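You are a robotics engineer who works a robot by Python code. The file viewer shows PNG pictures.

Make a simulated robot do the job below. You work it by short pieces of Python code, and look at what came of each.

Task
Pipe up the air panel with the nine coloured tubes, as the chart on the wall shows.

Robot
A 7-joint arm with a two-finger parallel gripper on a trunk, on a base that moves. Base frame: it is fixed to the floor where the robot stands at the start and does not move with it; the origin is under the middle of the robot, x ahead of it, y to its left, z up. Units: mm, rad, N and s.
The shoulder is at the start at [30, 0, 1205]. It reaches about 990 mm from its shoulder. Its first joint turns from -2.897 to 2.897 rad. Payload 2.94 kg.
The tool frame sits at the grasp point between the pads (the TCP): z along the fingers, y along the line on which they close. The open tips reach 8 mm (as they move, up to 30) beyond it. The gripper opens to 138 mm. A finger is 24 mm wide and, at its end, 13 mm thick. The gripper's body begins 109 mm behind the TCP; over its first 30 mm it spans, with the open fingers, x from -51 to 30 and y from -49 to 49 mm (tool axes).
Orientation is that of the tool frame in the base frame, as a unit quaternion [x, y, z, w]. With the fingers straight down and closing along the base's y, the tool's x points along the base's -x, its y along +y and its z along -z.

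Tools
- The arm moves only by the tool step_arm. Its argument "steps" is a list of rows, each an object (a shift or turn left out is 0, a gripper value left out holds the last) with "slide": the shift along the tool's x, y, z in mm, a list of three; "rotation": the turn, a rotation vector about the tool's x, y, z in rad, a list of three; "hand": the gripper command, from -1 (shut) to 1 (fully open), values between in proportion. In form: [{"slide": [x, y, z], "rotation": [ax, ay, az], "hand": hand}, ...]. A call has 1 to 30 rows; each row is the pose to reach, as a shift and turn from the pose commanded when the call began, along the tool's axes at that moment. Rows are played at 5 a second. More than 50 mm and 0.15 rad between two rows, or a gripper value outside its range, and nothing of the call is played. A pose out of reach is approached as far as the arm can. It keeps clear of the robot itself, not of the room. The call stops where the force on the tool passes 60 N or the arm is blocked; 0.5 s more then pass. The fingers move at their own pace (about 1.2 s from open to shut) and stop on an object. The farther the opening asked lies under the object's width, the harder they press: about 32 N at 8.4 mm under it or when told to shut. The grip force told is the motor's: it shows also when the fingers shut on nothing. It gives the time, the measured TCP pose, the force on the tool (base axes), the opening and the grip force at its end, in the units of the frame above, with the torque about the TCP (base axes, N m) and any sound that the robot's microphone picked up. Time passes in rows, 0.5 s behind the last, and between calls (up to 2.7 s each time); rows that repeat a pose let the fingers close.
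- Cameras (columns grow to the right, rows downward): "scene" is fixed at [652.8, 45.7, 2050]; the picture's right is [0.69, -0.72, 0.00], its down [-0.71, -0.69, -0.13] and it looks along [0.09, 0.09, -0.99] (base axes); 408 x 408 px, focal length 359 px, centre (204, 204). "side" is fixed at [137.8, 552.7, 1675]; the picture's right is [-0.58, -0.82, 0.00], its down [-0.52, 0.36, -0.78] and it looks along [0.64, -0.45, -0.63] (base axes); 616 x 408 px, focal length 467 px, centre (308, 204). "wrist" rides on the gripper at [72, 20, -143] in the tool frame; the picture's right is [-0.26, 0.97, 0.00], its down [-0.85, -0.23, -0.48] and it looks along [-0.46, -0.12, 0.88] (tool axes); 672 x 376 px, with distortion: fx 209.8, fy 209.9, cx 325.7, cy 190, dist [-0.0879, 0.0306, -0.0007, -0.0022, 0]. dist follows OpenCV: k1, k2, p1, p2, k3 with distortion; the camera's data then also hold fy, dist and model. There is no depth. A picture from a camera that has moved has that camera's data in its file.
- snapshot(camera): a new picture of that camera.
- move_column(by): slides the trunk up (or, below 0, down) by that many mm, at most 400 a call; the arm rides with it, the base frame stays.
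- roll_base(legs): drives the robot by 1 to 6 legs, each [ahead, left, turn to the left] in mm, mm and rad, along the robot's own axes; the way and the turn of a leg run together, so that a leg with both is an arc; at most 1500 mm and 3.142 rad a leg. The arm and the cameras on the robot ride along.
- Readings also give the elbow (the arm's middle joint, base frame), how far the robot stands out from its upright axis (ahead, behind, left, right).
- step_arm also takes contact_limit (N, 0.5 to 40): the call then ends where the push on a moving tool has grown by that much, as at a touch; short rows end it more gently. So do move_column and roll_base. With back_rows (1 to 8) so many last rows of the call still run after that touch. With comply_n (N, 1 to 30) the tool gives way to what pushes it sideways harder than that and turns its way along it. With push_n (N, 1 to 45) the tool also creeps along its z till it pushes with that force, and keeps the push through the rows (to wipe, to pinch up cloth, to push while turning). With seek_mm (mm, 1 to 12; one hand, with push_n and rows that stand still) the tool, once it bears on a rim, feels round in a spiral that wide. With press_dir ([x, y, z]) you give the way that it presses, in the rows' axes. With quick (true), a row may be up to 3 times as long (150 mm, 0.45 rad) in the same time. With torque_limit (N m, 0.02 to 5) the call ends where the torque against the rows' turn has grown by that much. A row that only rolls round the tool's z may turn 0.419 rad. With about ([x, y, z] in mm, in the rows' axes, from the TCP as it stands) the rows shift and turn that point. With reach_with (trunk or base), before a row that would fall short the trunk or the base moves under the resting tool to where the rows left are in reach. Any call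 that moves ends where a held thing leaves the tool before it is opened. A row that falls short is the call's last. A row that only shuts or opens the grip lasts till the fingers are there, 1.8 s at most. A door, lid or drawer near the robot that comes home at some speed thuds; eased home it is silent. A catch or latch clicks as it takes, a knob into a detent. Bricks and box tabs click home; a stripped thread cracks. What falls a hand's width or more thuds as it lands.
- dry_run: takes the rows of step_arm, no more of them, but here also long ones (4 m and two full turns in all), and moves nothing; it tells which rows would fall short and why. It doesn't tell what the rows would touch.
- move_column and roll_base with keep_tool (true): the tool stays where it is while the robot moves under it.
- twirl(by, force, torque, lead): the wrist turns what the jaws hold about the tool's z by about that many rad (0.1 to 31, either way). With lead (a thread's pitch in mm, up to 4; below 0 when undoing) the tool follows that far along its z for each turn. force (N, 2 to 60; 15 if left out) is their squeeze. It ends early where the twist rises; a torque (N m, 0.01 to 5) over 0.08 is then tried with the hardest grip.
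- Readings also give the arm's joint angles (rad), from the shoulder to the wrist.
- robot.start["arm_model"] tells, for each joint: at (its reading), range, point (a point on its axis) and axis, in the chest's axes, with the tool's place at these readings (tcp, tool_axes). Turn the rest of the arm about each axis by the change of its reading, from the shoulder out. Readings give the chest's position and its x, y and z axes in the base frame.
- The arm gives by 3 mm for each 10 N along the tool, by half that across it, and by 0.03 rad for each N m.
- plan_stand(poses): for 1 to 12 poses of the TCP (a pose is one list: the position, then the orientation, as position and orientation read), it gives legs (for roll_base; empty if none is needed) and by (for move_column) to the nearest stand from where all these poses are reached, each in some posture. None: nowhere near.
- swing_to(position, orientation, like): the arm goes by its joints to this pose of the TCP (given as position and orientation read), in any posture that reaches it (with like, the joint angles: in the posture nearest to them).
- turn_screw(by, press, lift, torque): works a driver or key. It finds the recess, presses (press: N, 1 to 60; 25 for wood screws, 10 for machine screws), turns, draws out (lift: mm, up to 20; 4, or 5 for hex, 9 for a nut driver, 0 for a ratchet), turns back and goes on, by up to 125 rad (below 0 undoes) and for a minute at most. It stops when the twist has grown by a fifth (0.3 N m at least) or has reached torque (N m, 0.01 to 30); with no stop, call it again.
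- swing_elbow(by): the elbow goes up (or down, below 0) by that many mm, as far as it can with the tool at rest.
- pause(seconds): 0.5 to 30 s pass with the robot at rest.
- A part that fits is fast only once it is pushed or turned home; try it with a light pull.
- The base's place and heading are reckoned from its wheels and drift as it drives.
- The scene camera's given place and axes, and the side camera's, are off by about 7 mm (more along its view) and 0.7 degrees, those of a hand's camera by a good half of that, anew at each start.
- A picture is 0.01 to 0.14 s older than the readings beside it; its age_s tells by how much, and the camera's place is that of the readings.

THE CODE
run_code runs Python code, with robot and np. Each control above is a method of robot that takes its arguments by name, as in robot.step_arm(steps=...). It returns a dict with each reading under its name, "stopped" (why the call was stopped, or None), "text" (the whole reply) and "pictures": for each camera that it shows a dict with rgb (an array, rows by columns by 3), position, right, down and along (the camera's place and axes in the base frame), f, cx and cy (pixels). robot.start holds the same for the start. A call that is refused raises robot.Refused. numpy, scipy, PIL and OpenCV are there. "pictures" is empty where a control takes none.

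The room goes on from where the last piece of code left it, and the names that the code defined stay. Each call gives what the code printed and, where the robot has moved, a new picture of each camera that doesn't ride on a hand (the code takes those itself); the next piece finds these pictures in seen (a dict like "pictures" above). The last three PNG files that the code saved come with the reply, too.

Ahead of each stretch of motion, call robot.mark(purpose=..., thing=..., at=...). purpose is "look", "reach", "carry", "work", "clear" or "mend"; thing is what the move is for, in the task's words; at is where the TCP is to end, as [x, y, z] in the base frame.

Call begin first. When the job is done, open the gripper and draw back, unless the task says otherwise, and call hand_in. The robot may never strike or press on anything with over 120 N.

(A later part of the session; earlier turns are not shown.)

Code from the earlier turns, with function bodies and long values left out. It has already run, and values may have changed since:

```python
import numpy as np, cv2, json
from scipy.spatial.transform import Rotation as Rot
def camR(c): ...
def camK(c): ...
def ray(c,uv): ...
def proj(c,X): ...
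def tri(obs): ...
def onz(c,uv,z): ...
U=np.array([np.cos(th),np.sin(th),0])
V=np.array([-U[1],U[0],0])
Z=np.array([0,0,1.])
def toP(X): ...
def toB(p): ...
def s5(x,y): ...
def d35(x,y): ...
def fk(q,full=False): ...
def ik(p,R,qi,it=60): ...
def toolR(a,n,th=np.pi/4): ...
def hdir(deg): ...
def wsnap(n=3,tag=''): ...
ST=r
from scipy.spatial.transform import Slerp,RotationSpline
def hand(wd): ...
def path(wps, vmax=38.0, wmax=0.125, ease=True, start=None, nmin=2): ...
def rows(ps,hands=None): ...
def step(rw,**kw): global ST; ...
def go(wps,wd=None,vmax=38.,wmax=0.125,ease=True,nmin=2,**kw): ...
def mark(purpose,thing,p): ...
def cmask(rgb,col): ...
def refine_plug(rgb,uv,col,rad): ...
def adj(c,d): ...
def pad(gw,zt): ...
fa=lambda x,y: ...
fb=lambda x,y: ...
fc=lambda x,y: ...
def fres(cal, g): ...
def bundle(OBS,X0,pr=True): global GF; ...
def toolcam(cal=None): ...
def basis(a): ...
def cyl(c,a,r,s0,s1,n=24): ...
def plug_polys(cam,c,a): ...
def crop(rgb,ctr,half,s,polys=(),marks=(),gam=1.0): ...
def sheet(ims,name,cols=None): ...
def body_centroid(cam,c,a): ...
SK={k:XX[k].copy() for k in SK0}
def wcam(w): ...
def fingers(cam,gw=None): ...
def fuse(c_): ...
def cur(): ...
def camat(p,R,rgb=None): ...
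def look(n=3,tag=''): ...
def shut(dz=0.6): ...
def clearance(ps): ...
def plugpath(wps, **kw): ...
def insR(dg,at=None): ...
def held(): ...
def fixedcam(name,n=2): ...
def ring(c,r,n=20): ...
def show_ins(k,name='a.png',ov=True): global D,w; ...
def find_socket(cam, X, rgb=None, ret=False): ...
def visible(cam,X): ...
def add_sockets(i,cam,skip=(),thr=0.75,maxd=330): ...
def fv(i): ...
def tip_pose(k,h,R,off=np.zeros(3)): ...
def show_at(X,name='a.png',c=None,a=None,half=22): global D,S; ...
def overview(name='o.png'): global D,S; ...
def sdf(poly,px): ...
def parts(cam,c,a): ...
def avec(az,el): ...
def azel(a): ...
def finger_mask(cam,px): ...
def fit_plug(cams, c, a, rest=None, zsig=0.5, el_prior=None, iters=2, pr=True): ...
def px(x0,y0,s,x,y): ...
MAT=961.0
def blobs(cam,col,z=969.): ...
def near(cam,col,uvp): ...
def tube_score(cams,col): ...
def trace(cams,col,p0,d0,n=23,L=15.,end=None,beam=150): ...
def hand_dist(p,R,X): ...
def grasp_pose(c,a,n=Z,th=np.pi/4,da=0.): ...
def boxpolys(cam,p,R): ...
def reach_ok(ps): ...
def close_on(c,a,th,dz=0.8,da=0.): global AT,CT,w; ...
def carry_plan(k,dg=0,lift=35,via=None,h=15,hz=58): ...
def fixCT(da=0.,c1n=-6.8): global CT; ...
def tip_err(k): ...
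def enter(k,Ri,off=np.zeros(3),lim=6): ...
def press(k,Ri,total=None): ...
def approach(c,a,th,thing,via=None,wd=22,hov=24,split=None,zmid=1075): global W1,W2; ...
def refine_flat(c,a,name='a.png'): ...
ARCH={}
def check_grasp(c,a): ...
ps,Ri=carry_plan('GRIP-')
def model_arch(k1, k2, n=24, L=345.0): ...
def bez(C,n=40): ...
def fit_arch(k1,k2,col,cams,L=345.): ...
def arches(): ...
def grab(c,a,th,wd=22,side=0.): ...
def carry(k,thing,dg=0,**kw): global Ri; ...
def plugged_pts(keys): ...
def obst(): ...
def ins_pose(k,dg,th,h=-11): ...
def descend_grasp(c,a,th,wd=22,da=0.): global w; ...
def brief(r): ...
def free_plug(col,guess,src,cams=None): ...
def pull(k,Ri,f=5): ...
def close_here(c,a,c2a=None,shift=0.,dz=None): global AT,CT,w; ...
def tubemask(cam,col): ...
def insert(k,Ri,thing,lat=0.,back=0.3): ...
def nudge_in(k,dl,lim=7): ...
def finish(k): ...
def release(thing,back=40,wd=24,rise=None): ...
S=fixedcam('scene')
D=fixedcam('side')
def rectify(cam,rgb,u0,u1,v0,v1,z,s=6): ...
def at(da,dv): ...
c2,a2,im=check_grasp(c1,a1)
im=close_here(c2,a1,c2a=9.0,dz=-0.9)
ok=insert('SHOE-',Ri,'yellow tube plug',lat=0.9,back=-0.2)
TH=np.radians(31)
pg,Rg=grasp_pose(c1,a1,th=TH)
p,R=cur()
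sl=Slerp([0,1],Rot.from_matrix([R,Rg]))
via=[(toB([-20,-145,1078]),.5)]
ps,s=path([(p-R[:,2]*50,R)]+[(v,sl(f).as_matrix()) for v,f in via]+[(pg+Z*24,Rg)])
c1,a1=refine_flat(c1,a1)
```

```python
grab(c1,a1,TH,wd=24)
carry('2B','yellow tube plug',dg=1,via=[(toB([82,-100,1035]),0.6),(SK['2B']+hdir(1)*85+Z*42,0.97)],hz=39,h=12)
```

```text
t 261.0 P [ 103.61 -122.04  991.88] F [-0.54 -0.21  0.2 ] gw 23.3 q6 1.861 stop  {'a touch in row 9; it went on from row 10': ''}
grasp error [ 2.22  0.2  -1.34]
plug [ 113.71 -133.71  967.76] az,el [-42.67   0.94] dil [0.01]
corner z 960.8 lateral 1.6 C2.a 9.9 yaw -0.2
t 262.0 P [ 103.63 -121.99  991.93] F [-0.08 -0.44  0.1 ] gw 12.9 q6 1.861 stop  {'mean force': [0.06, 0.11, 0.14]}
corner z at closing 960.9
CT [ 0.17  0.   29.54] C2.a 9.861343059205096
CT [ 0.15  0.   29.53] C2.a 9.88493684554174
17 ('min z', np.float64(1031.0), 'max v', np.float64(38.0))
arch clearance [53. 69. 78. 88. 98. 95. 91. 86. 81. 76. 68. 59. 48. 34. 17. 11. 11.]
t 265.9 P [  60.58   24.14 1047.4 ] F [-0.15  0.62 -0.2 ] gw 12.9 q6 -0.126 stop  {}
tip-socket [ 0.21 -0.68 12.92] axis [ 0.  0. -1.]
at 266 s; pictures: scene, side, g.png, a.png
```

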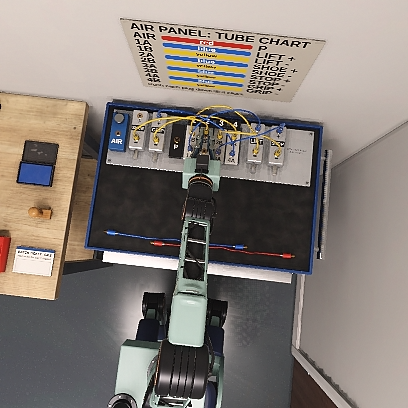

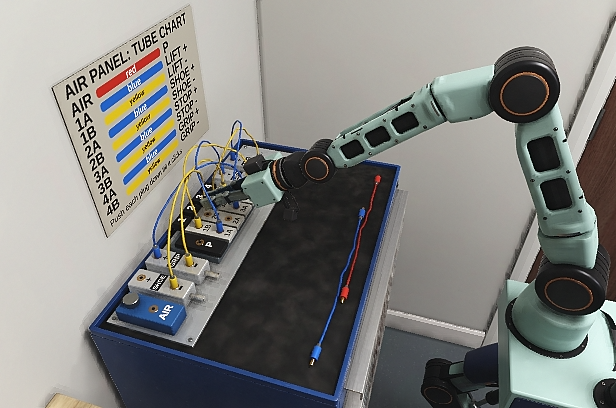

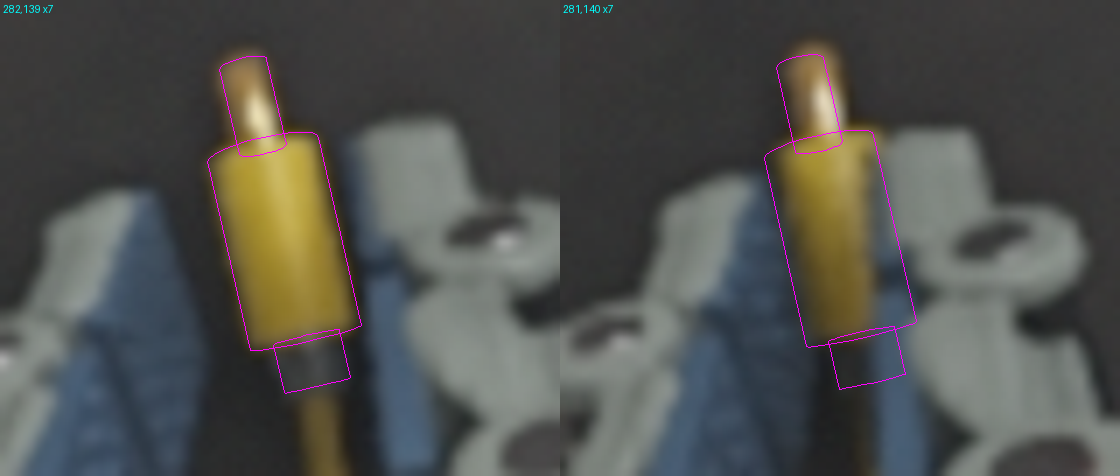

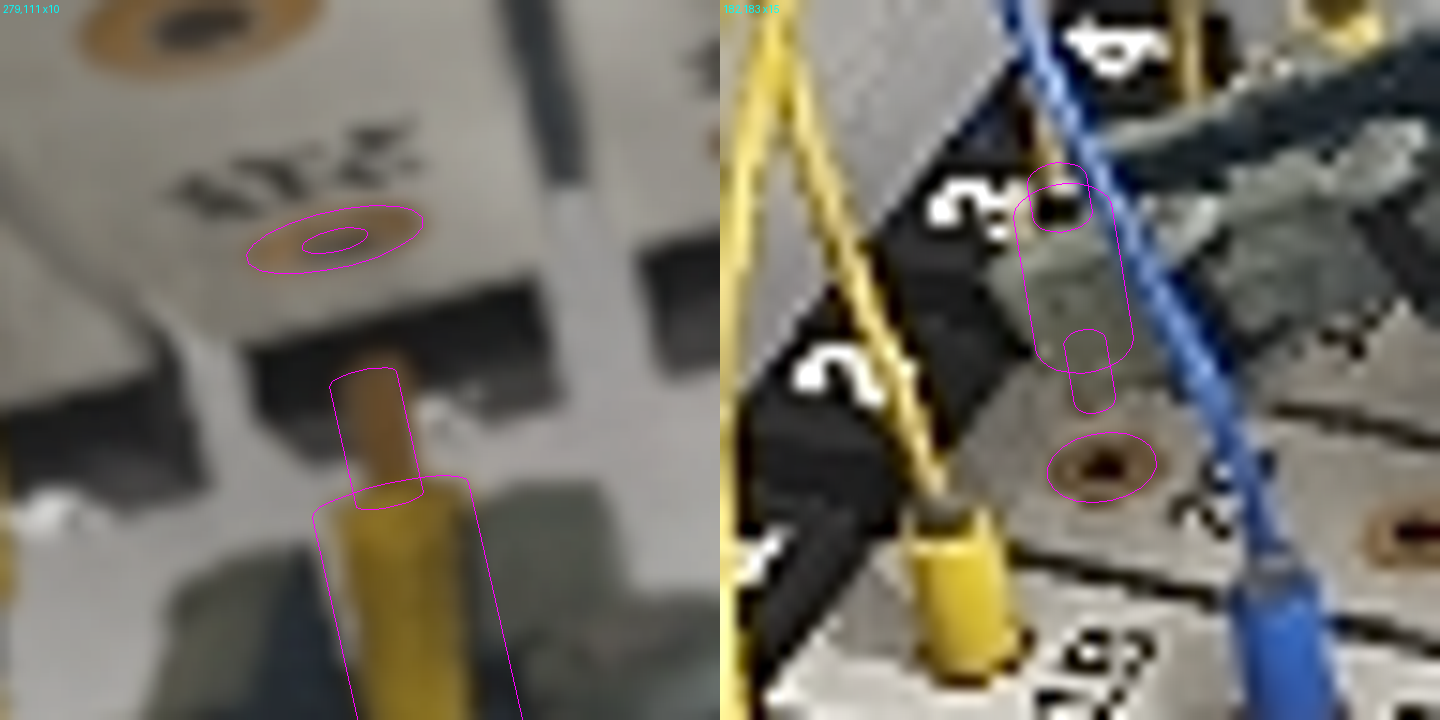

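```python
ok=insert('2B',Ri,'yellow tube plug',lat=-0.8,back=0.5);print(ok)
if not ok: show_ins('2B',ov=False)
overview()
```

```text
t 268.4 P [  62.1    25.12 1029.9 ] F [-0.5 -0.5  0.1] gw 12.9 q6 -0.162 stop stopped in row 9: the force on the tool changed by as much a {}
tip [ 1.59  0.17 -4.67]
t 270.3 P [  60.93   23.65 1024.06] F [-0.37 -1.48 20.  ] gw 12.9 q6 -0.239 stop  {'heard': 'snap'}
tip [ 0.22 -0.02 -9.63] heard snap
t 271.3 P [  61.15   24.61 1024.57] F [-1.68 -1.86 -4.  ] gw 12.9 q6 -0.155 stop  {}
tip [  0.2   -0.78 -10.28]
True
at 271 s; pictures: scene, side, o.png
```

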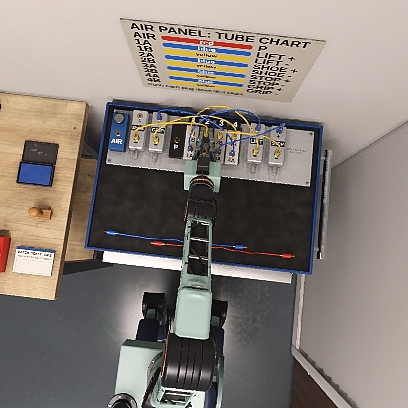

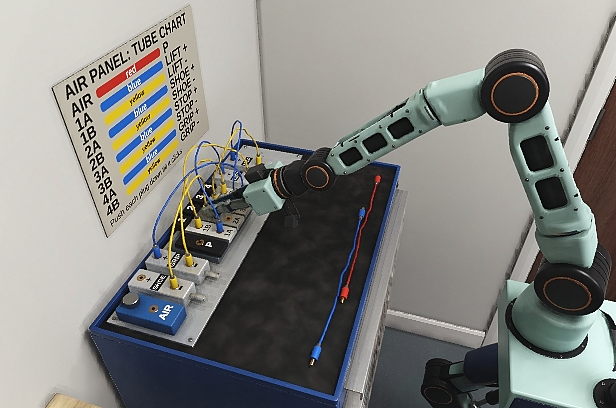

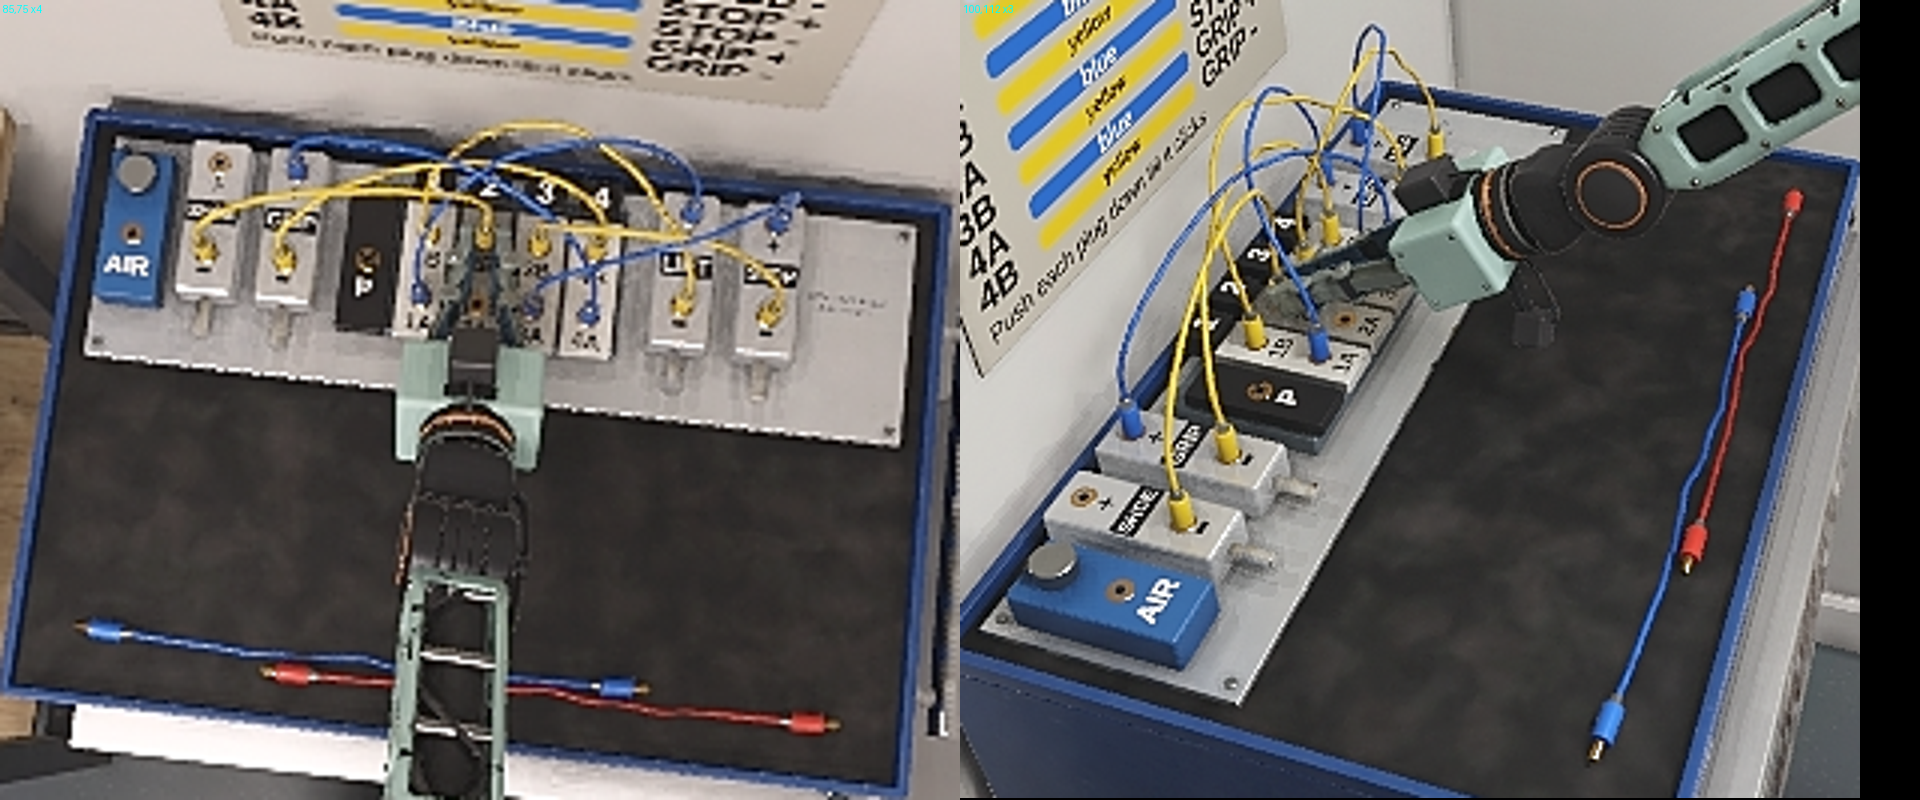

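```python
X,d,uv=near(S,'B',[-191,-269]);d=d if d@U<0 else -d
c1,a1=fit_plug([S,D],X,d,rest=MAT,zsig=.3,el_prior=(0,.05));a1=avec(azel(a1)[0],0)
TH=np.radians(36)
print(reach_ok([ins_pose('SHOE+',-33,TH,h) for h in(30,13,-30)]))
release('yellow tube plug in 2B',back=95,wd=20,rise=0.3)
approach(c1,a1,TH,'last blue tube, left plug',via=[(toB([-40,-160,1058]),.45)],wd=24)
c1,a1=refine_flat(c1,a1)
overview()
ARCH['Y2']=fit_arch('SHOE-','2B','Y',[S,D])
```

```text
plug [-190.8  -270.47  968.1 ] az,el [-183.11    1.35] dil [ 0.05 -0.06]
True
t 272.8 P [  63.9   -65.77 1050.37] F [0. 0. 0.] gw 19.7 q6 -0.208 stop  {}
19 ('min z', np.float64(1042.0), 'max v', np.float64(-144.0))
t 277.1 P [-175.29 -272.9  1019.73] F [ 0.76 -0.33  0.3 ] gw 23.6 q6 1.061 stop  {}
plug [-190.03 -271.29  968.04] az,el [176.92   0.22] dil [-0.03]
shift [ 0.77 -0.82 -0.06]
SHOE- 2B cost 8.8 top [  -9.   30. 1134.]
at 277 s; pictures: scene, side, a.png, o.png
```

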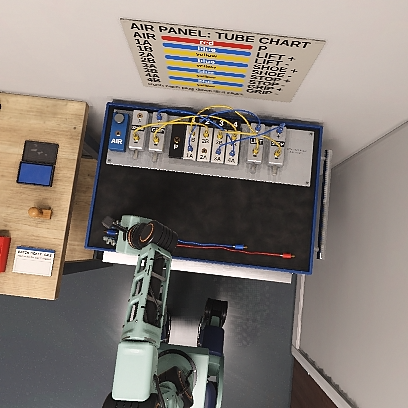

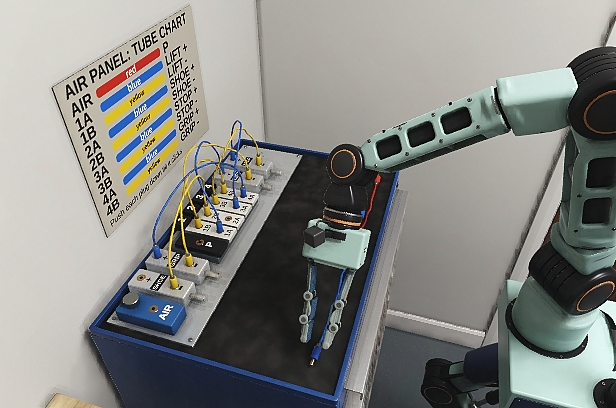

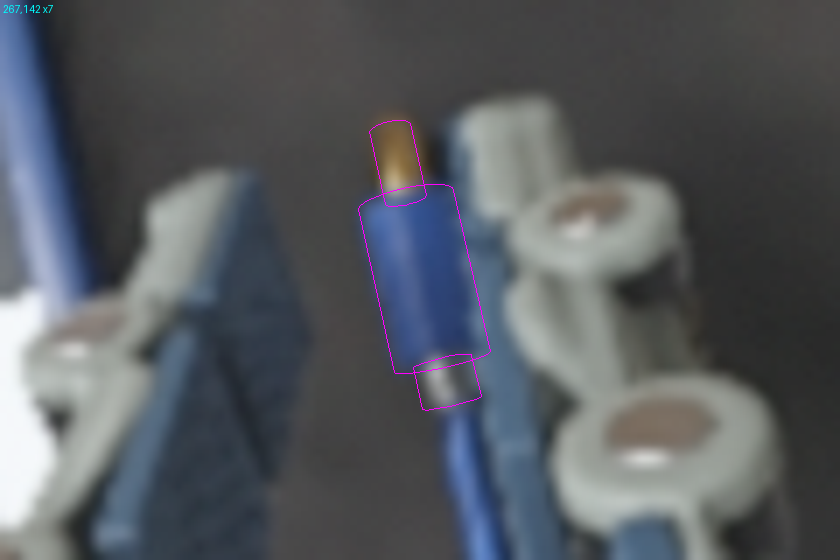

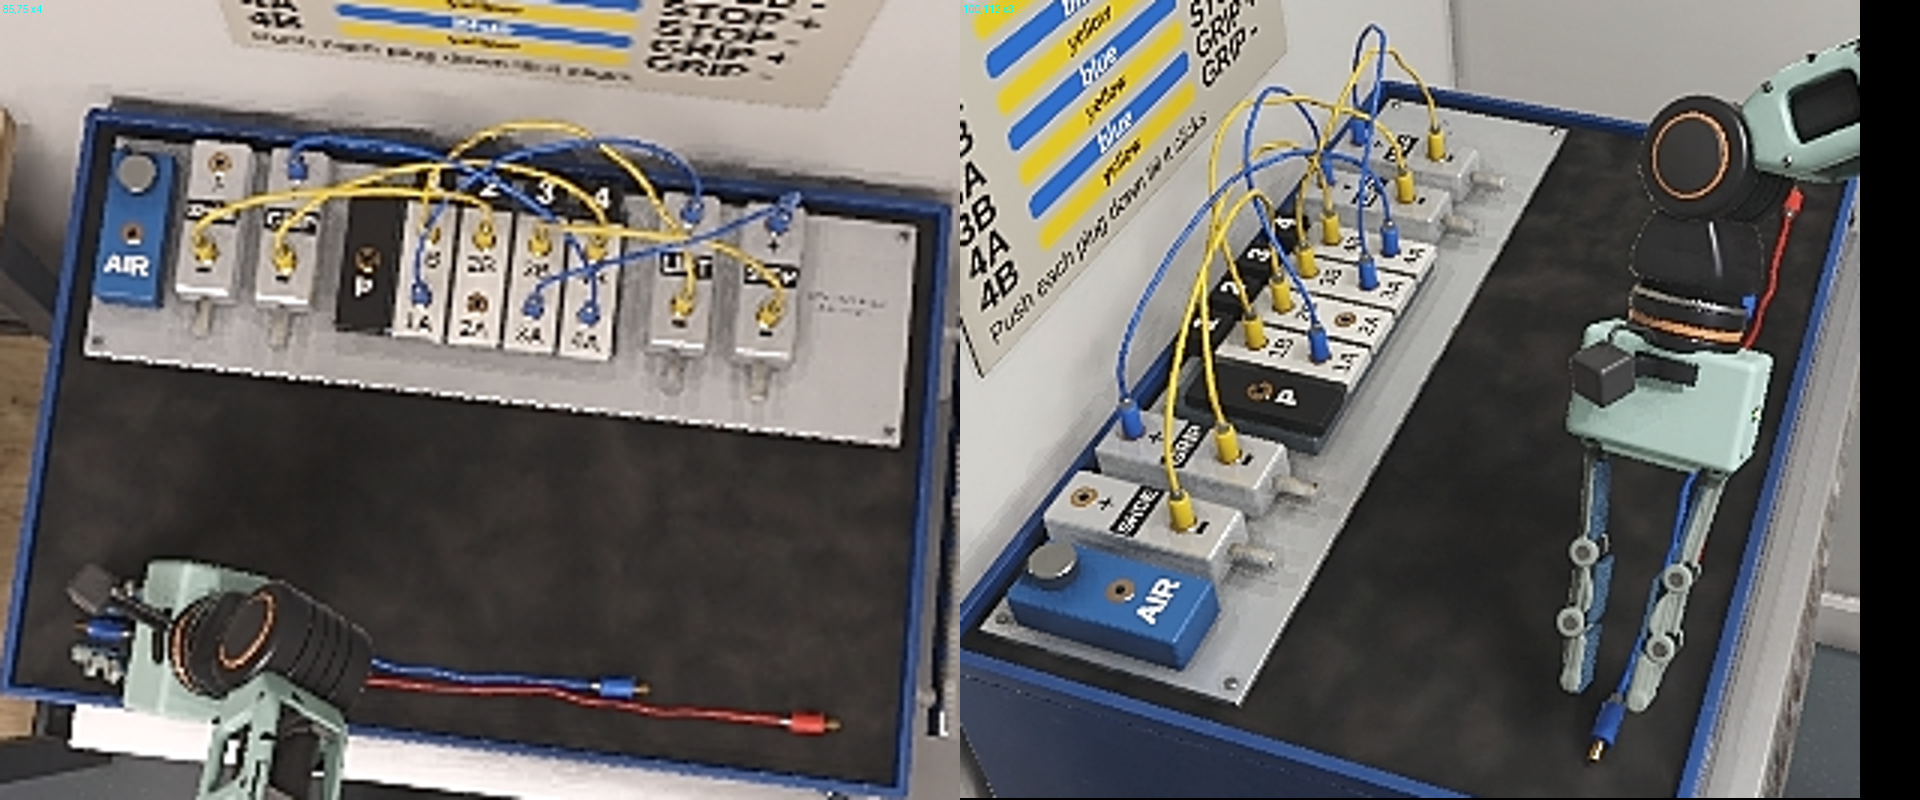

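```python
kn=SK['AIR']+V*43+Z*12
ARCH['knob']=np.vstack([ring(kn,15),kn[None]])
print([hand_dist(*ins_pose('SHOE+',-33,TH,h),ARCH['knob']).min().round() for h in(-13,0,13)],[hand_dist(*ins_pose('SHOE+',-33,TH,h),obst()).min().round() for h in(-13,0,13)])
grab(c1,a1,TH,wd=24)
carry('SHOE+','blue tube plug',dg=-33,via=[(toB([-205,-130,1045]),0.55),(SK['SHOE+']+hdir(-33)*75+Z*58,0.94)],hz=50,h=13)
```

```text
[np.float64(5.0), np.float64(15.0), np.float64(26.0)] [np.float64(5.0), np.float64(9.0), np.float64(11.0)]
t 280.2 P [-172.38 -271.53  992.36] F [ 0.45 -0.72 -0.4 ] gw 23.6 q6 1.033 stop  {'a touch in row 10; it went on from row 11': ''}
grasp error [ 0.43  0.69 -0.2 ]
plug [-190.94 -272.01  970.2 ] az,el [175.01   8.36] dil [-0.45]
corner z 961.9 lateral -1.3 C2.a 8.3 yaw 2.1
t 281.2 P [-172.41 -271.5   992.41] F [-0.56 -0.07 -1.2 ] gw 13.2 q6 1.033 stop  {'mean force': [-0.01, -0.02, 0.07]}
corner z at closing 961.9
CT [-0.12  0.   31.54] C2.a 8.300109581302683
CT [-0.13  0.   31.54] C2.a 8.309192434423776
18 ('min z', np.float64(1049.0), 'max v', np.float64(35.0))
arch clearance [248. 249. 244. 237. 221. 201. 180. 158. 139. 121. 103.  85.  65.  42.  23.  15.  13.  11.]
t 285.3 P [-162.41   67.73 1051.35] F [ 0.51  1.   -0.4 ] gw 13.2 q6 0.876 stop  {}
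tip-socket [-2.76  0.63 13.8 ] axis [ 0.  0. -1.]
at 286 s; pictures: scene, side, g.png, a.png
```

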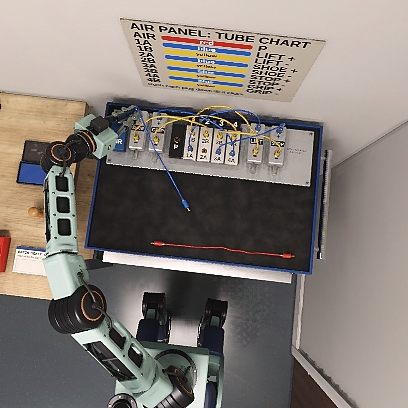

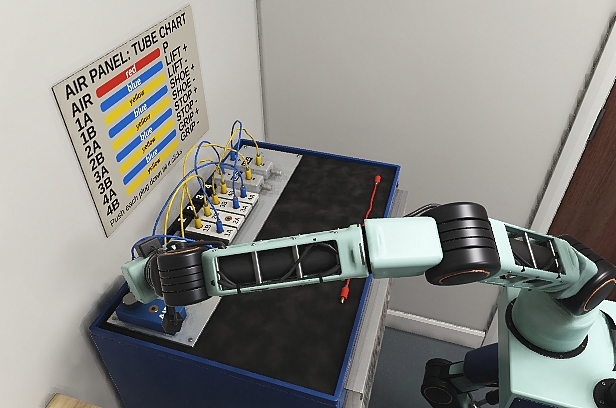

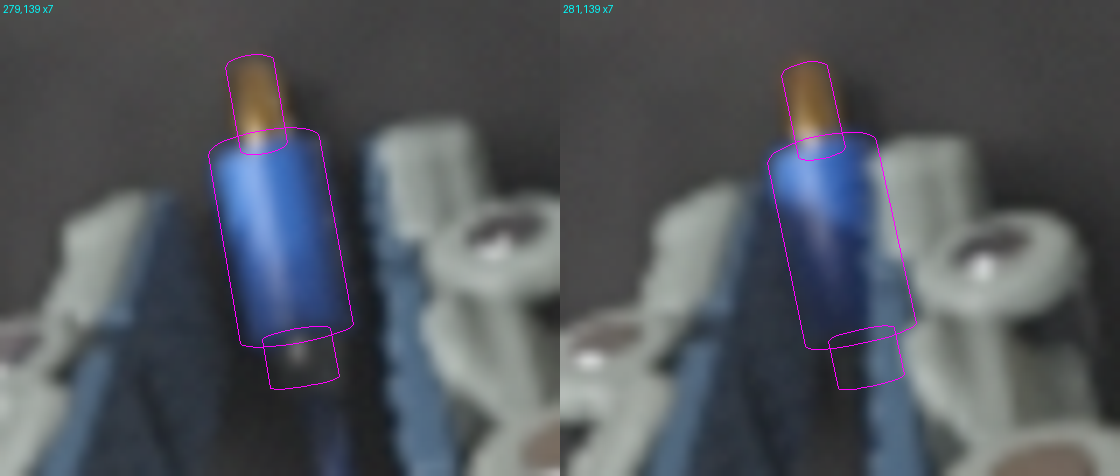

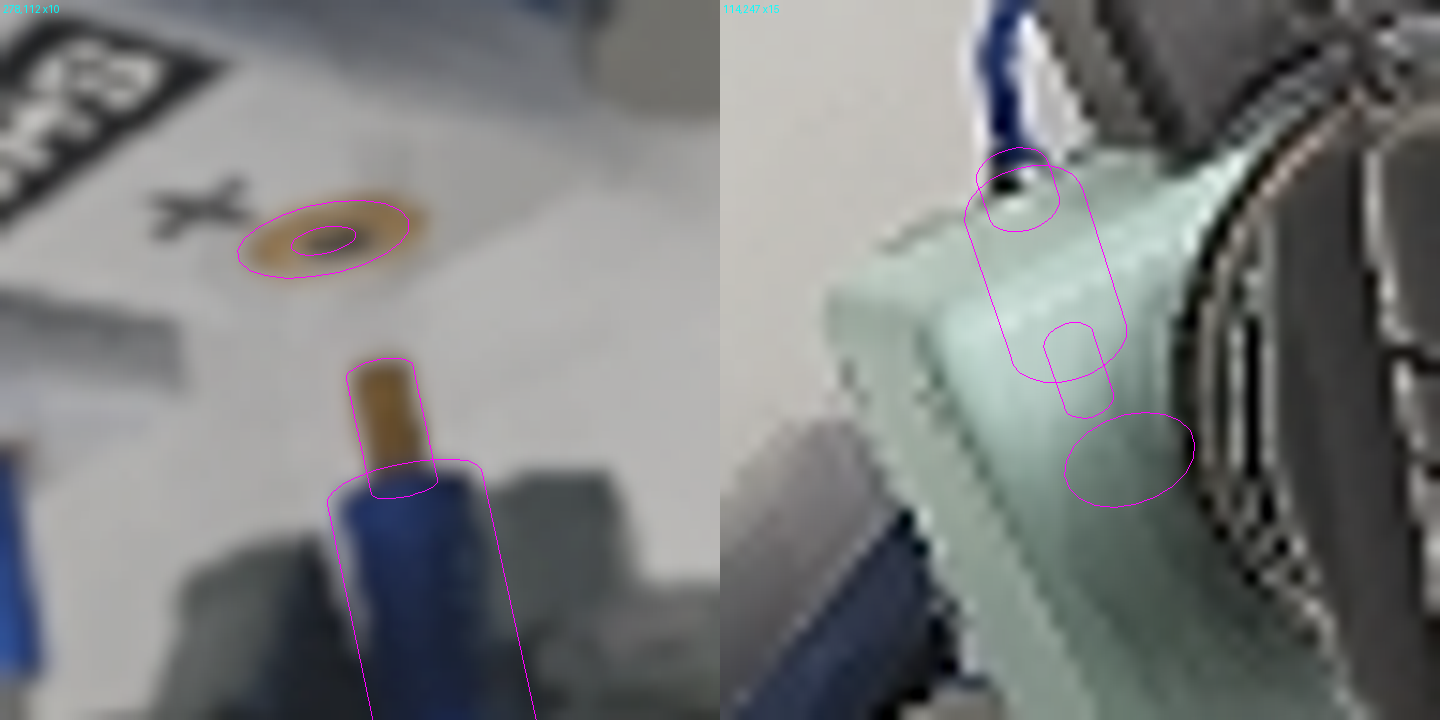

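```python
ok=insert('SHOE+',Ri,'blue tube plug',lat=0.9,back=0.0);print(ok)
if not ok: show_ins('SHOE+',ov=False)
overview()
```

```text
t 288.1 P [-158.09   67.52 1038.25] F [-0.68  0.27  3.  ] gw 13.2 q6 0.843 stop stopped in row 8: the force on the tool changed by as much a {}
tip [1.39 0.66 0.72]
NOT IN
False
tip-socket [1.39 0.66 0.72] axis [ 0.    0.01 -1.  ]
at 288 s; pictures: scene, side, a.png, o.png
```

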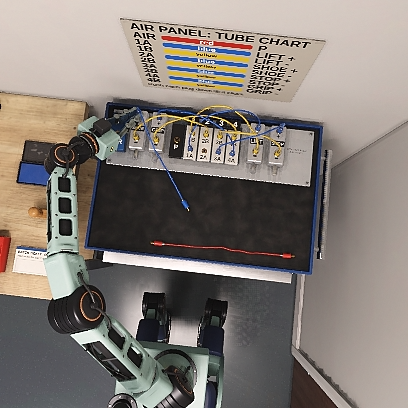

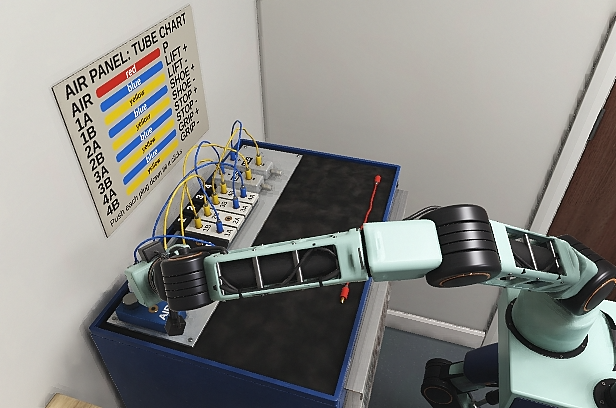

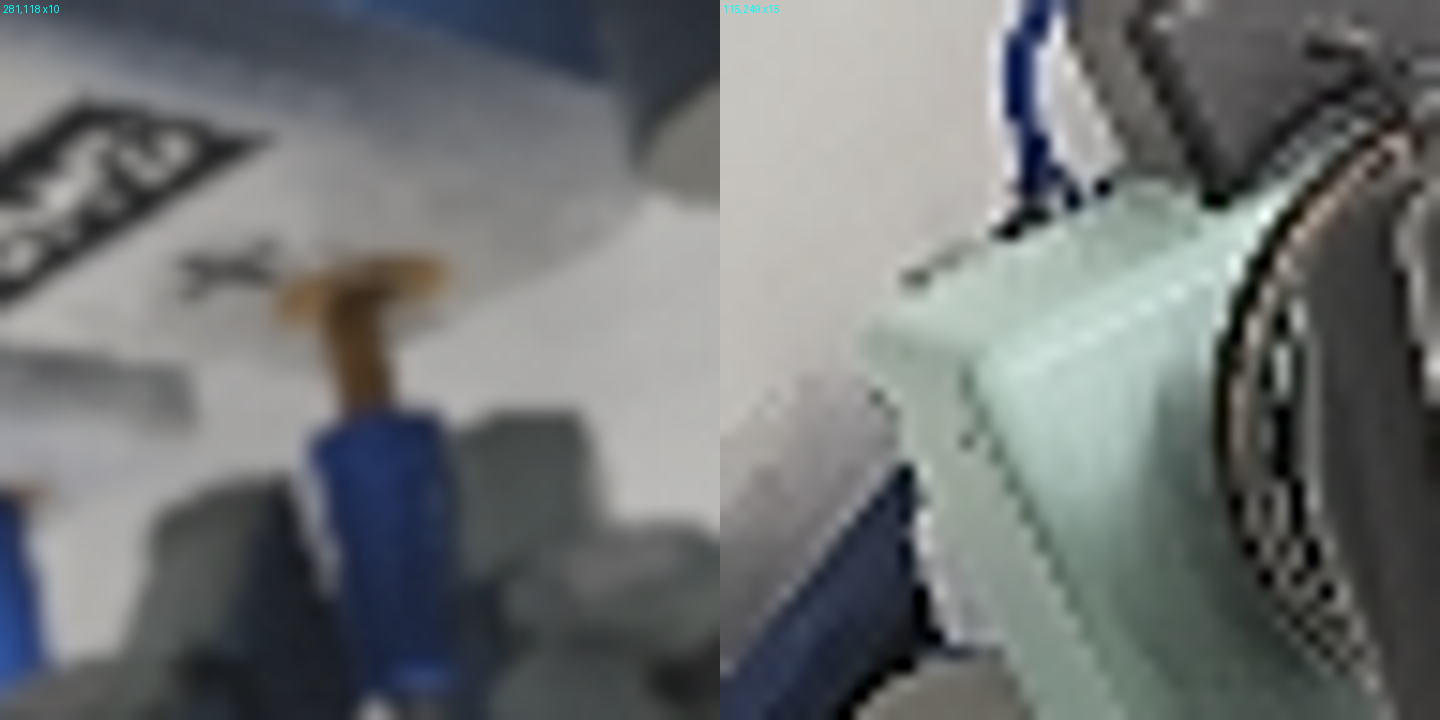

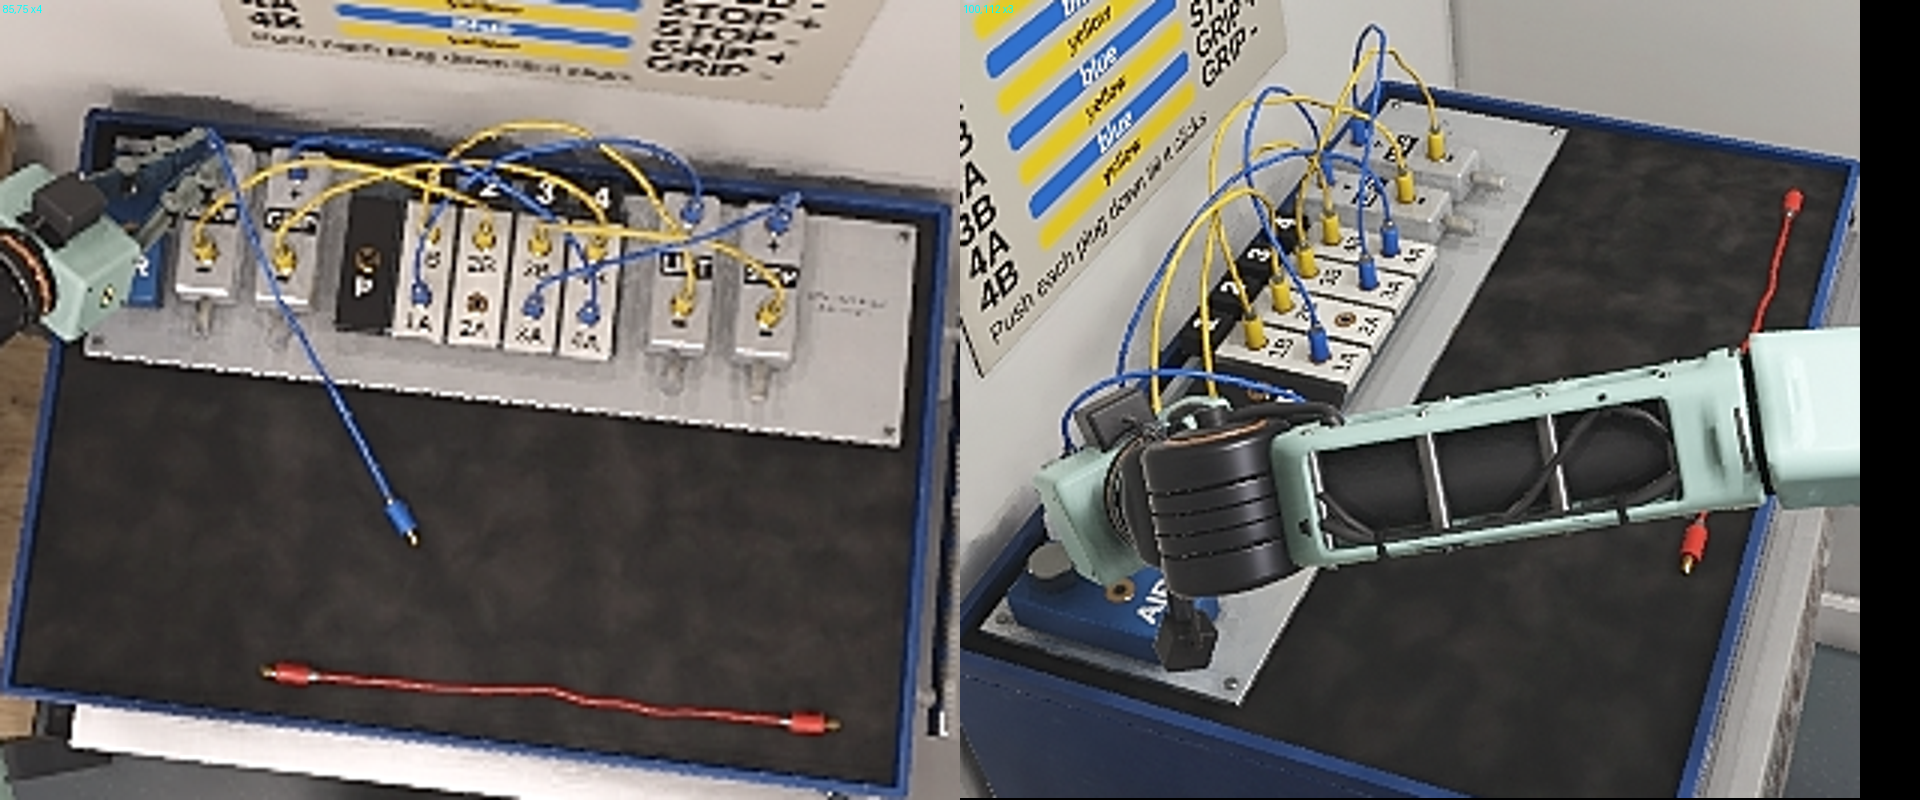

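```python
p,R=cur();dl=Ri[:,1]*1.8+hdir(-33)*1.6
mark('mend','blue tube plug into SHOE +',p+dl-Z*12)
step(rows([(p+dl*.5+Z*1.5,R),(p+dl+Z*1.0,R),(p+dl-Z*1,R),(p+dl-Z*3,R),(p+dl-Z*5,R),(p+dl-Z*7,R)]),contact_limit=6)
e=tip_err('SHOE+');print(e)
if e[2]<-2.8:
    mark('work','blue tube plug into SHOE +',tip_pose('SHOE+',-11,Ri)[0]);print(finish('SHOE+'))
show_ins('SHOE+',ov=False)
```

```text
t 289.6 P [-161.1    66.77 1034.92] F [ 0.04 -0.28  5.2 ] gw 13.2 q6 0.838 stop  {}
[-1.63 -0.03 -2.58]
tip-socket [-1.63 -0.03 -2.58] axis [ 0.    0.01 -1.  ]
at 290 s; pictures: scene, side, a.png
```

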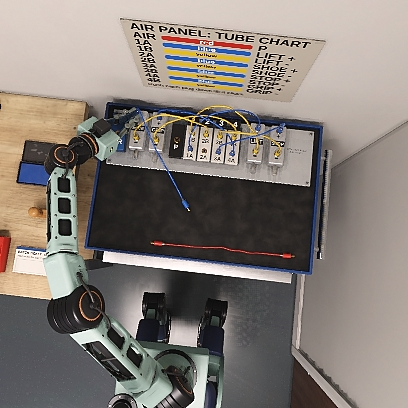

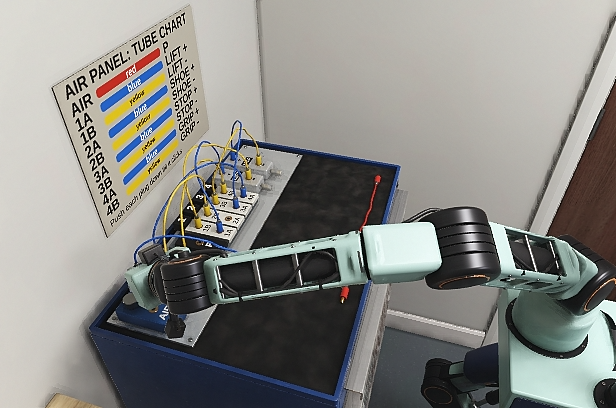

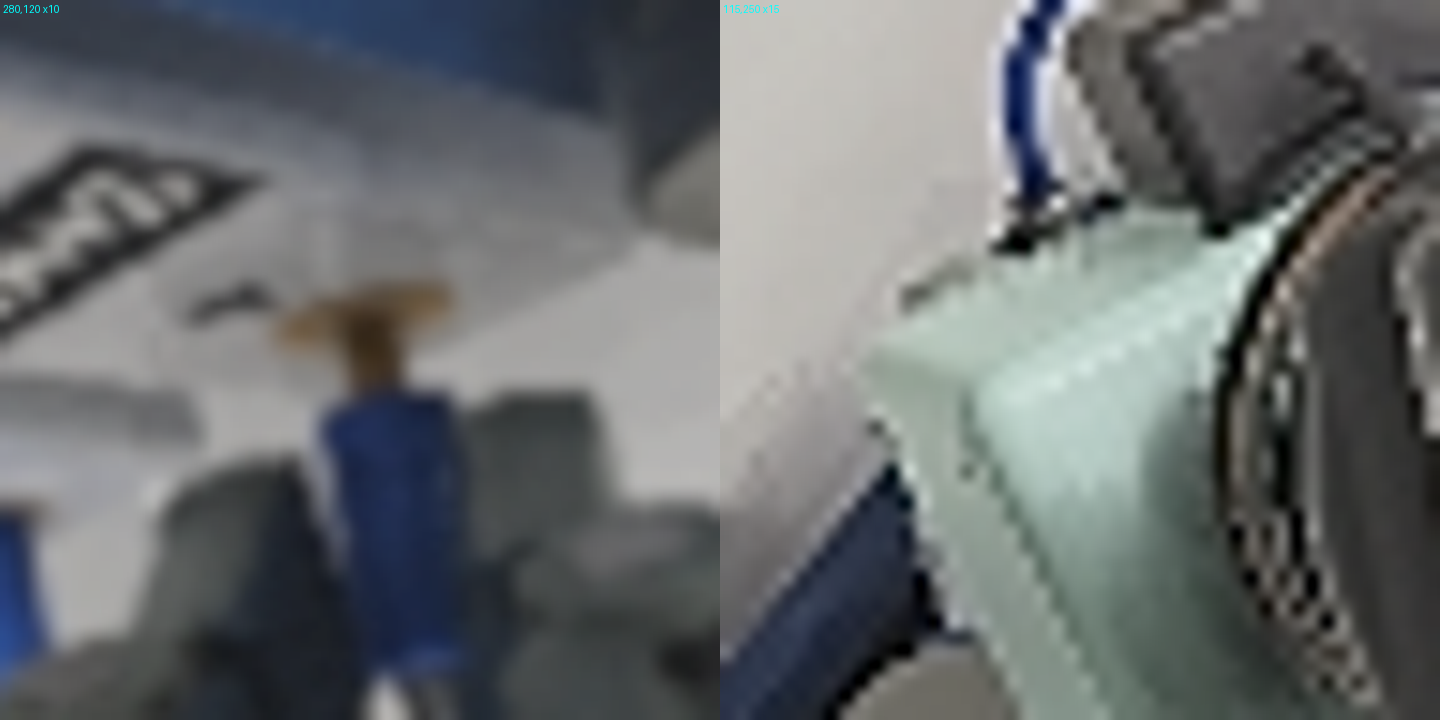

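```python
mark('work','blue tube plug into SHOE +',tip_pose('SHOE+',-11,Ri)[0]);ok=finish('SHOE+');print(ok)
show_ins('SHOE+',ov=False)
S=fixedcam('scene')
c1,a1=free_plug('B',[17,-165],'SHOE+',[S]);a1=avec(azel(a1)[0],0)
p,R=cur()
for t_ in(38,34):
    pg,Rg=grasp_pose(c1,a1,th=np.radians(t_));print(t_,hand_dist(pg,Rg,obst()).round())
    sl=Slerp([0,1],Rot.from_matrix([R,Rg]))
    via=[(toB([-195,-50,1082]),.15),(toB([-80,-160,1072]),.55)]
    ps,s=path([(p-R[:,2]*65,R)]+[(v,sl(f).as_matrix()) for v,f in via]+[(pg+Z*24,Rg)]);print(np.array([hand_dist(*x,obst()).min() for x in ps]).round(),reach_ok(ps+[(pg,Rg)]))
```

```text
t 291.5 P [-160.06   66.74 1025.94] F [ 0.03  5.14 20.5 ] gw 13.2 q6 0.798 stop  {'heard': 'snap'}
tip [ -0.32   1.01 -10.89] heard snap
t 292.4 P [-161.05   67.26 1027.31] F [-0.24  1.82 -4.1 ] gw 13.2 q6 0.838 stop  {}
tip [ -1.71   0.06 -10.45]
True
tip-socket [ -1.71   0.06 -10.45] axis [-0. -0. -1.]
plug [  20.48 -162.79  968.24] az,el [-54.8    1.15] dil [-0.07]
38 [ 48.  52. 133. 110.  72.  17. 117.  89. 145. 127.]
DRY: would fall short: row 19 (row 19: joint 6 at its end (1 is at the shoulder); short by 7.0 mm and 0.052 rad; another posture of the arm reaches the last pose; with reach_with the robot looks for a place from which the rows are in reach)
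[  9.  16.  17.  41.  64.  83.  99. 116. 135. 151. 157. 147. 131. 116. 101.  85.  63.  39.  29.] False
34 [ 53.  58. 145. 114.  77.  30. 119.  93. 145. 127.]
[ 10.  16.  18.  46.  68.  88. 105. 124. 143. 154. 152. 142. 126. 111.  96.  76.  51.  42.] True
at 292 s; pictures: scene, side, a.png
```

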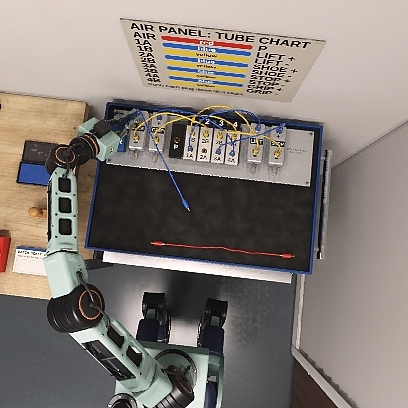

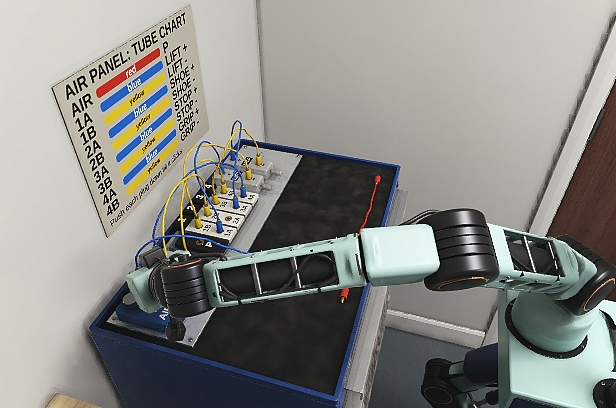

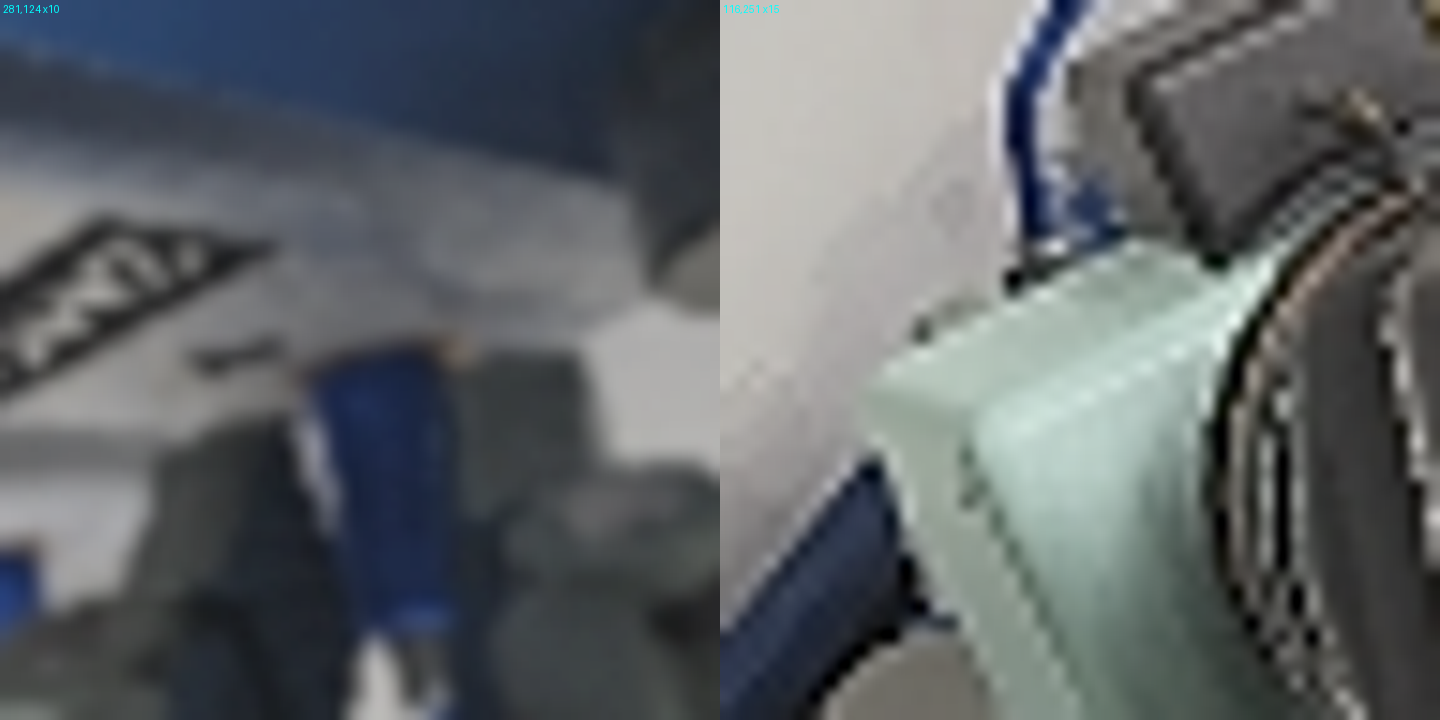

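```python
TH=np.radians(33)
release('blue tube plug in SHOE +',back=65,wd=20)
approach(c1,a1,TH,'last blue tube, free plug',via=via,wd=24)
c1,a1=refine_flat(c1,a1)
```

```text
t 294.0 P [-190.1    21.29 1065.51] F [ 0.36 -0.02  0.6 ] gw 19.6 q6 0.904 stop  {}
17 ('min z', np.float64(1075.0), 'max v', np.float64(50.0))
t 297.8 P [  12.82 -148.97 1017.05] F [-1.24 -0.31  0.4 ] gw 23.8 q6 1.953 stop  {}
plug [  19.62 -161.94  967.99] az,el [-54.96  -0.  ] dil [-0.04]
shift [-0.86  0.85 -0.25]
at 298 s; pictures: scene, side, a.png
```

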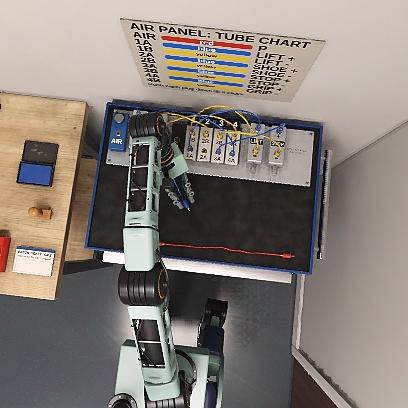

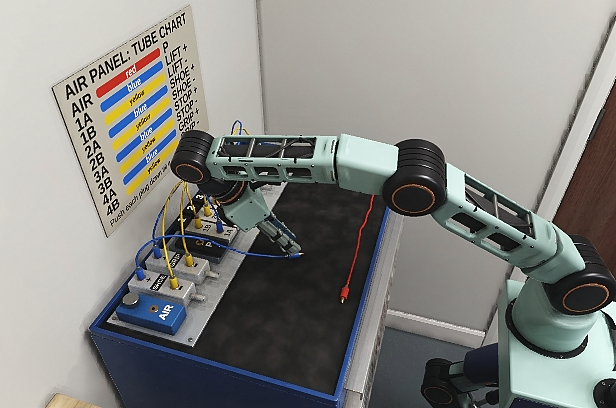

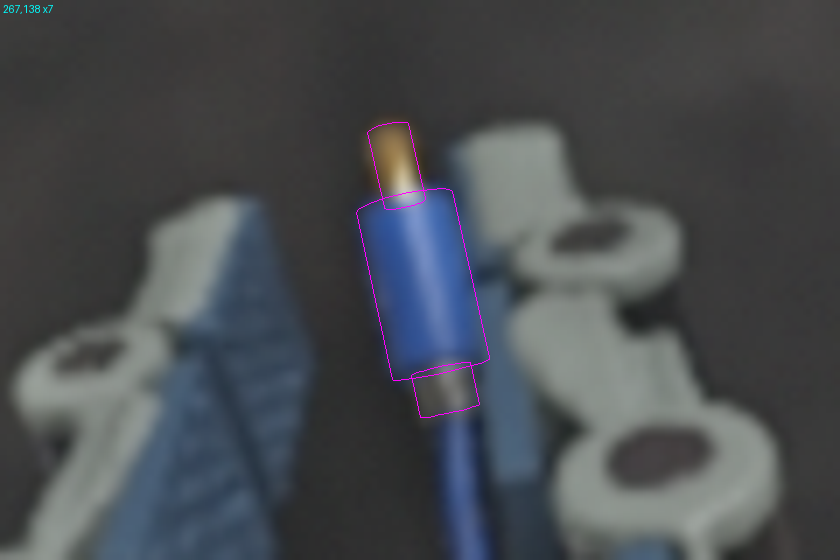

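```python
grab(c1,a1,TH,wd=24)
carry('2A','blue tube plug',dg=0,via=[(toB([42,-110,1035]),0.6),(SK['2A']+hdir(0)*50+Z*43,0.95)],hz=40,h=12)
```

```text
t 300.8 P [   8.57 -148.27  990.54] F [-0.66  0.13  0.1 ] gw 23.8 q6 1.901 stop  {'a touch in row 10; it went on from row 11': ''}
grasp error [-1.65  0.28 -2.31]
plug [  19.58 -163.54  966.41] az,el [-55.96   0.14] dil [-0.1]
corner z 959.7 lateral -0.2 C2.a 7.1 yaw 0.7
t 301.4 P [  10.5  -149.97  991.9 ] F [-1.03  0.79  0.6 ] gw 13.2 q6 1.892 stop  {}
corner z at closing 960.7
CT [ 0.05  0.   29.74] C2.a 9.598649468240865
CT [-0.12  0.   29.62] C2.a 9.8
16 ('min z', np.float64(1038.0), 'max v', np.float64(38.0))
arch clearance [ 51.  81. 100. 112. 123. 123. 117. 110. 102.  94.  84.  74.  61.  44.  19.  18.]
t 305.5 P [  59.82  -24.55 1048.  ] F [-0.16  0.12 -1.  ] gw 12.8 q6 -0.18 stop  {}
tip-socket [-0.01  0.36 12.6 ] axis [-0.01  0.   -1.  ]
at 306 s; pictures: scene, side, g.png, a.png
```

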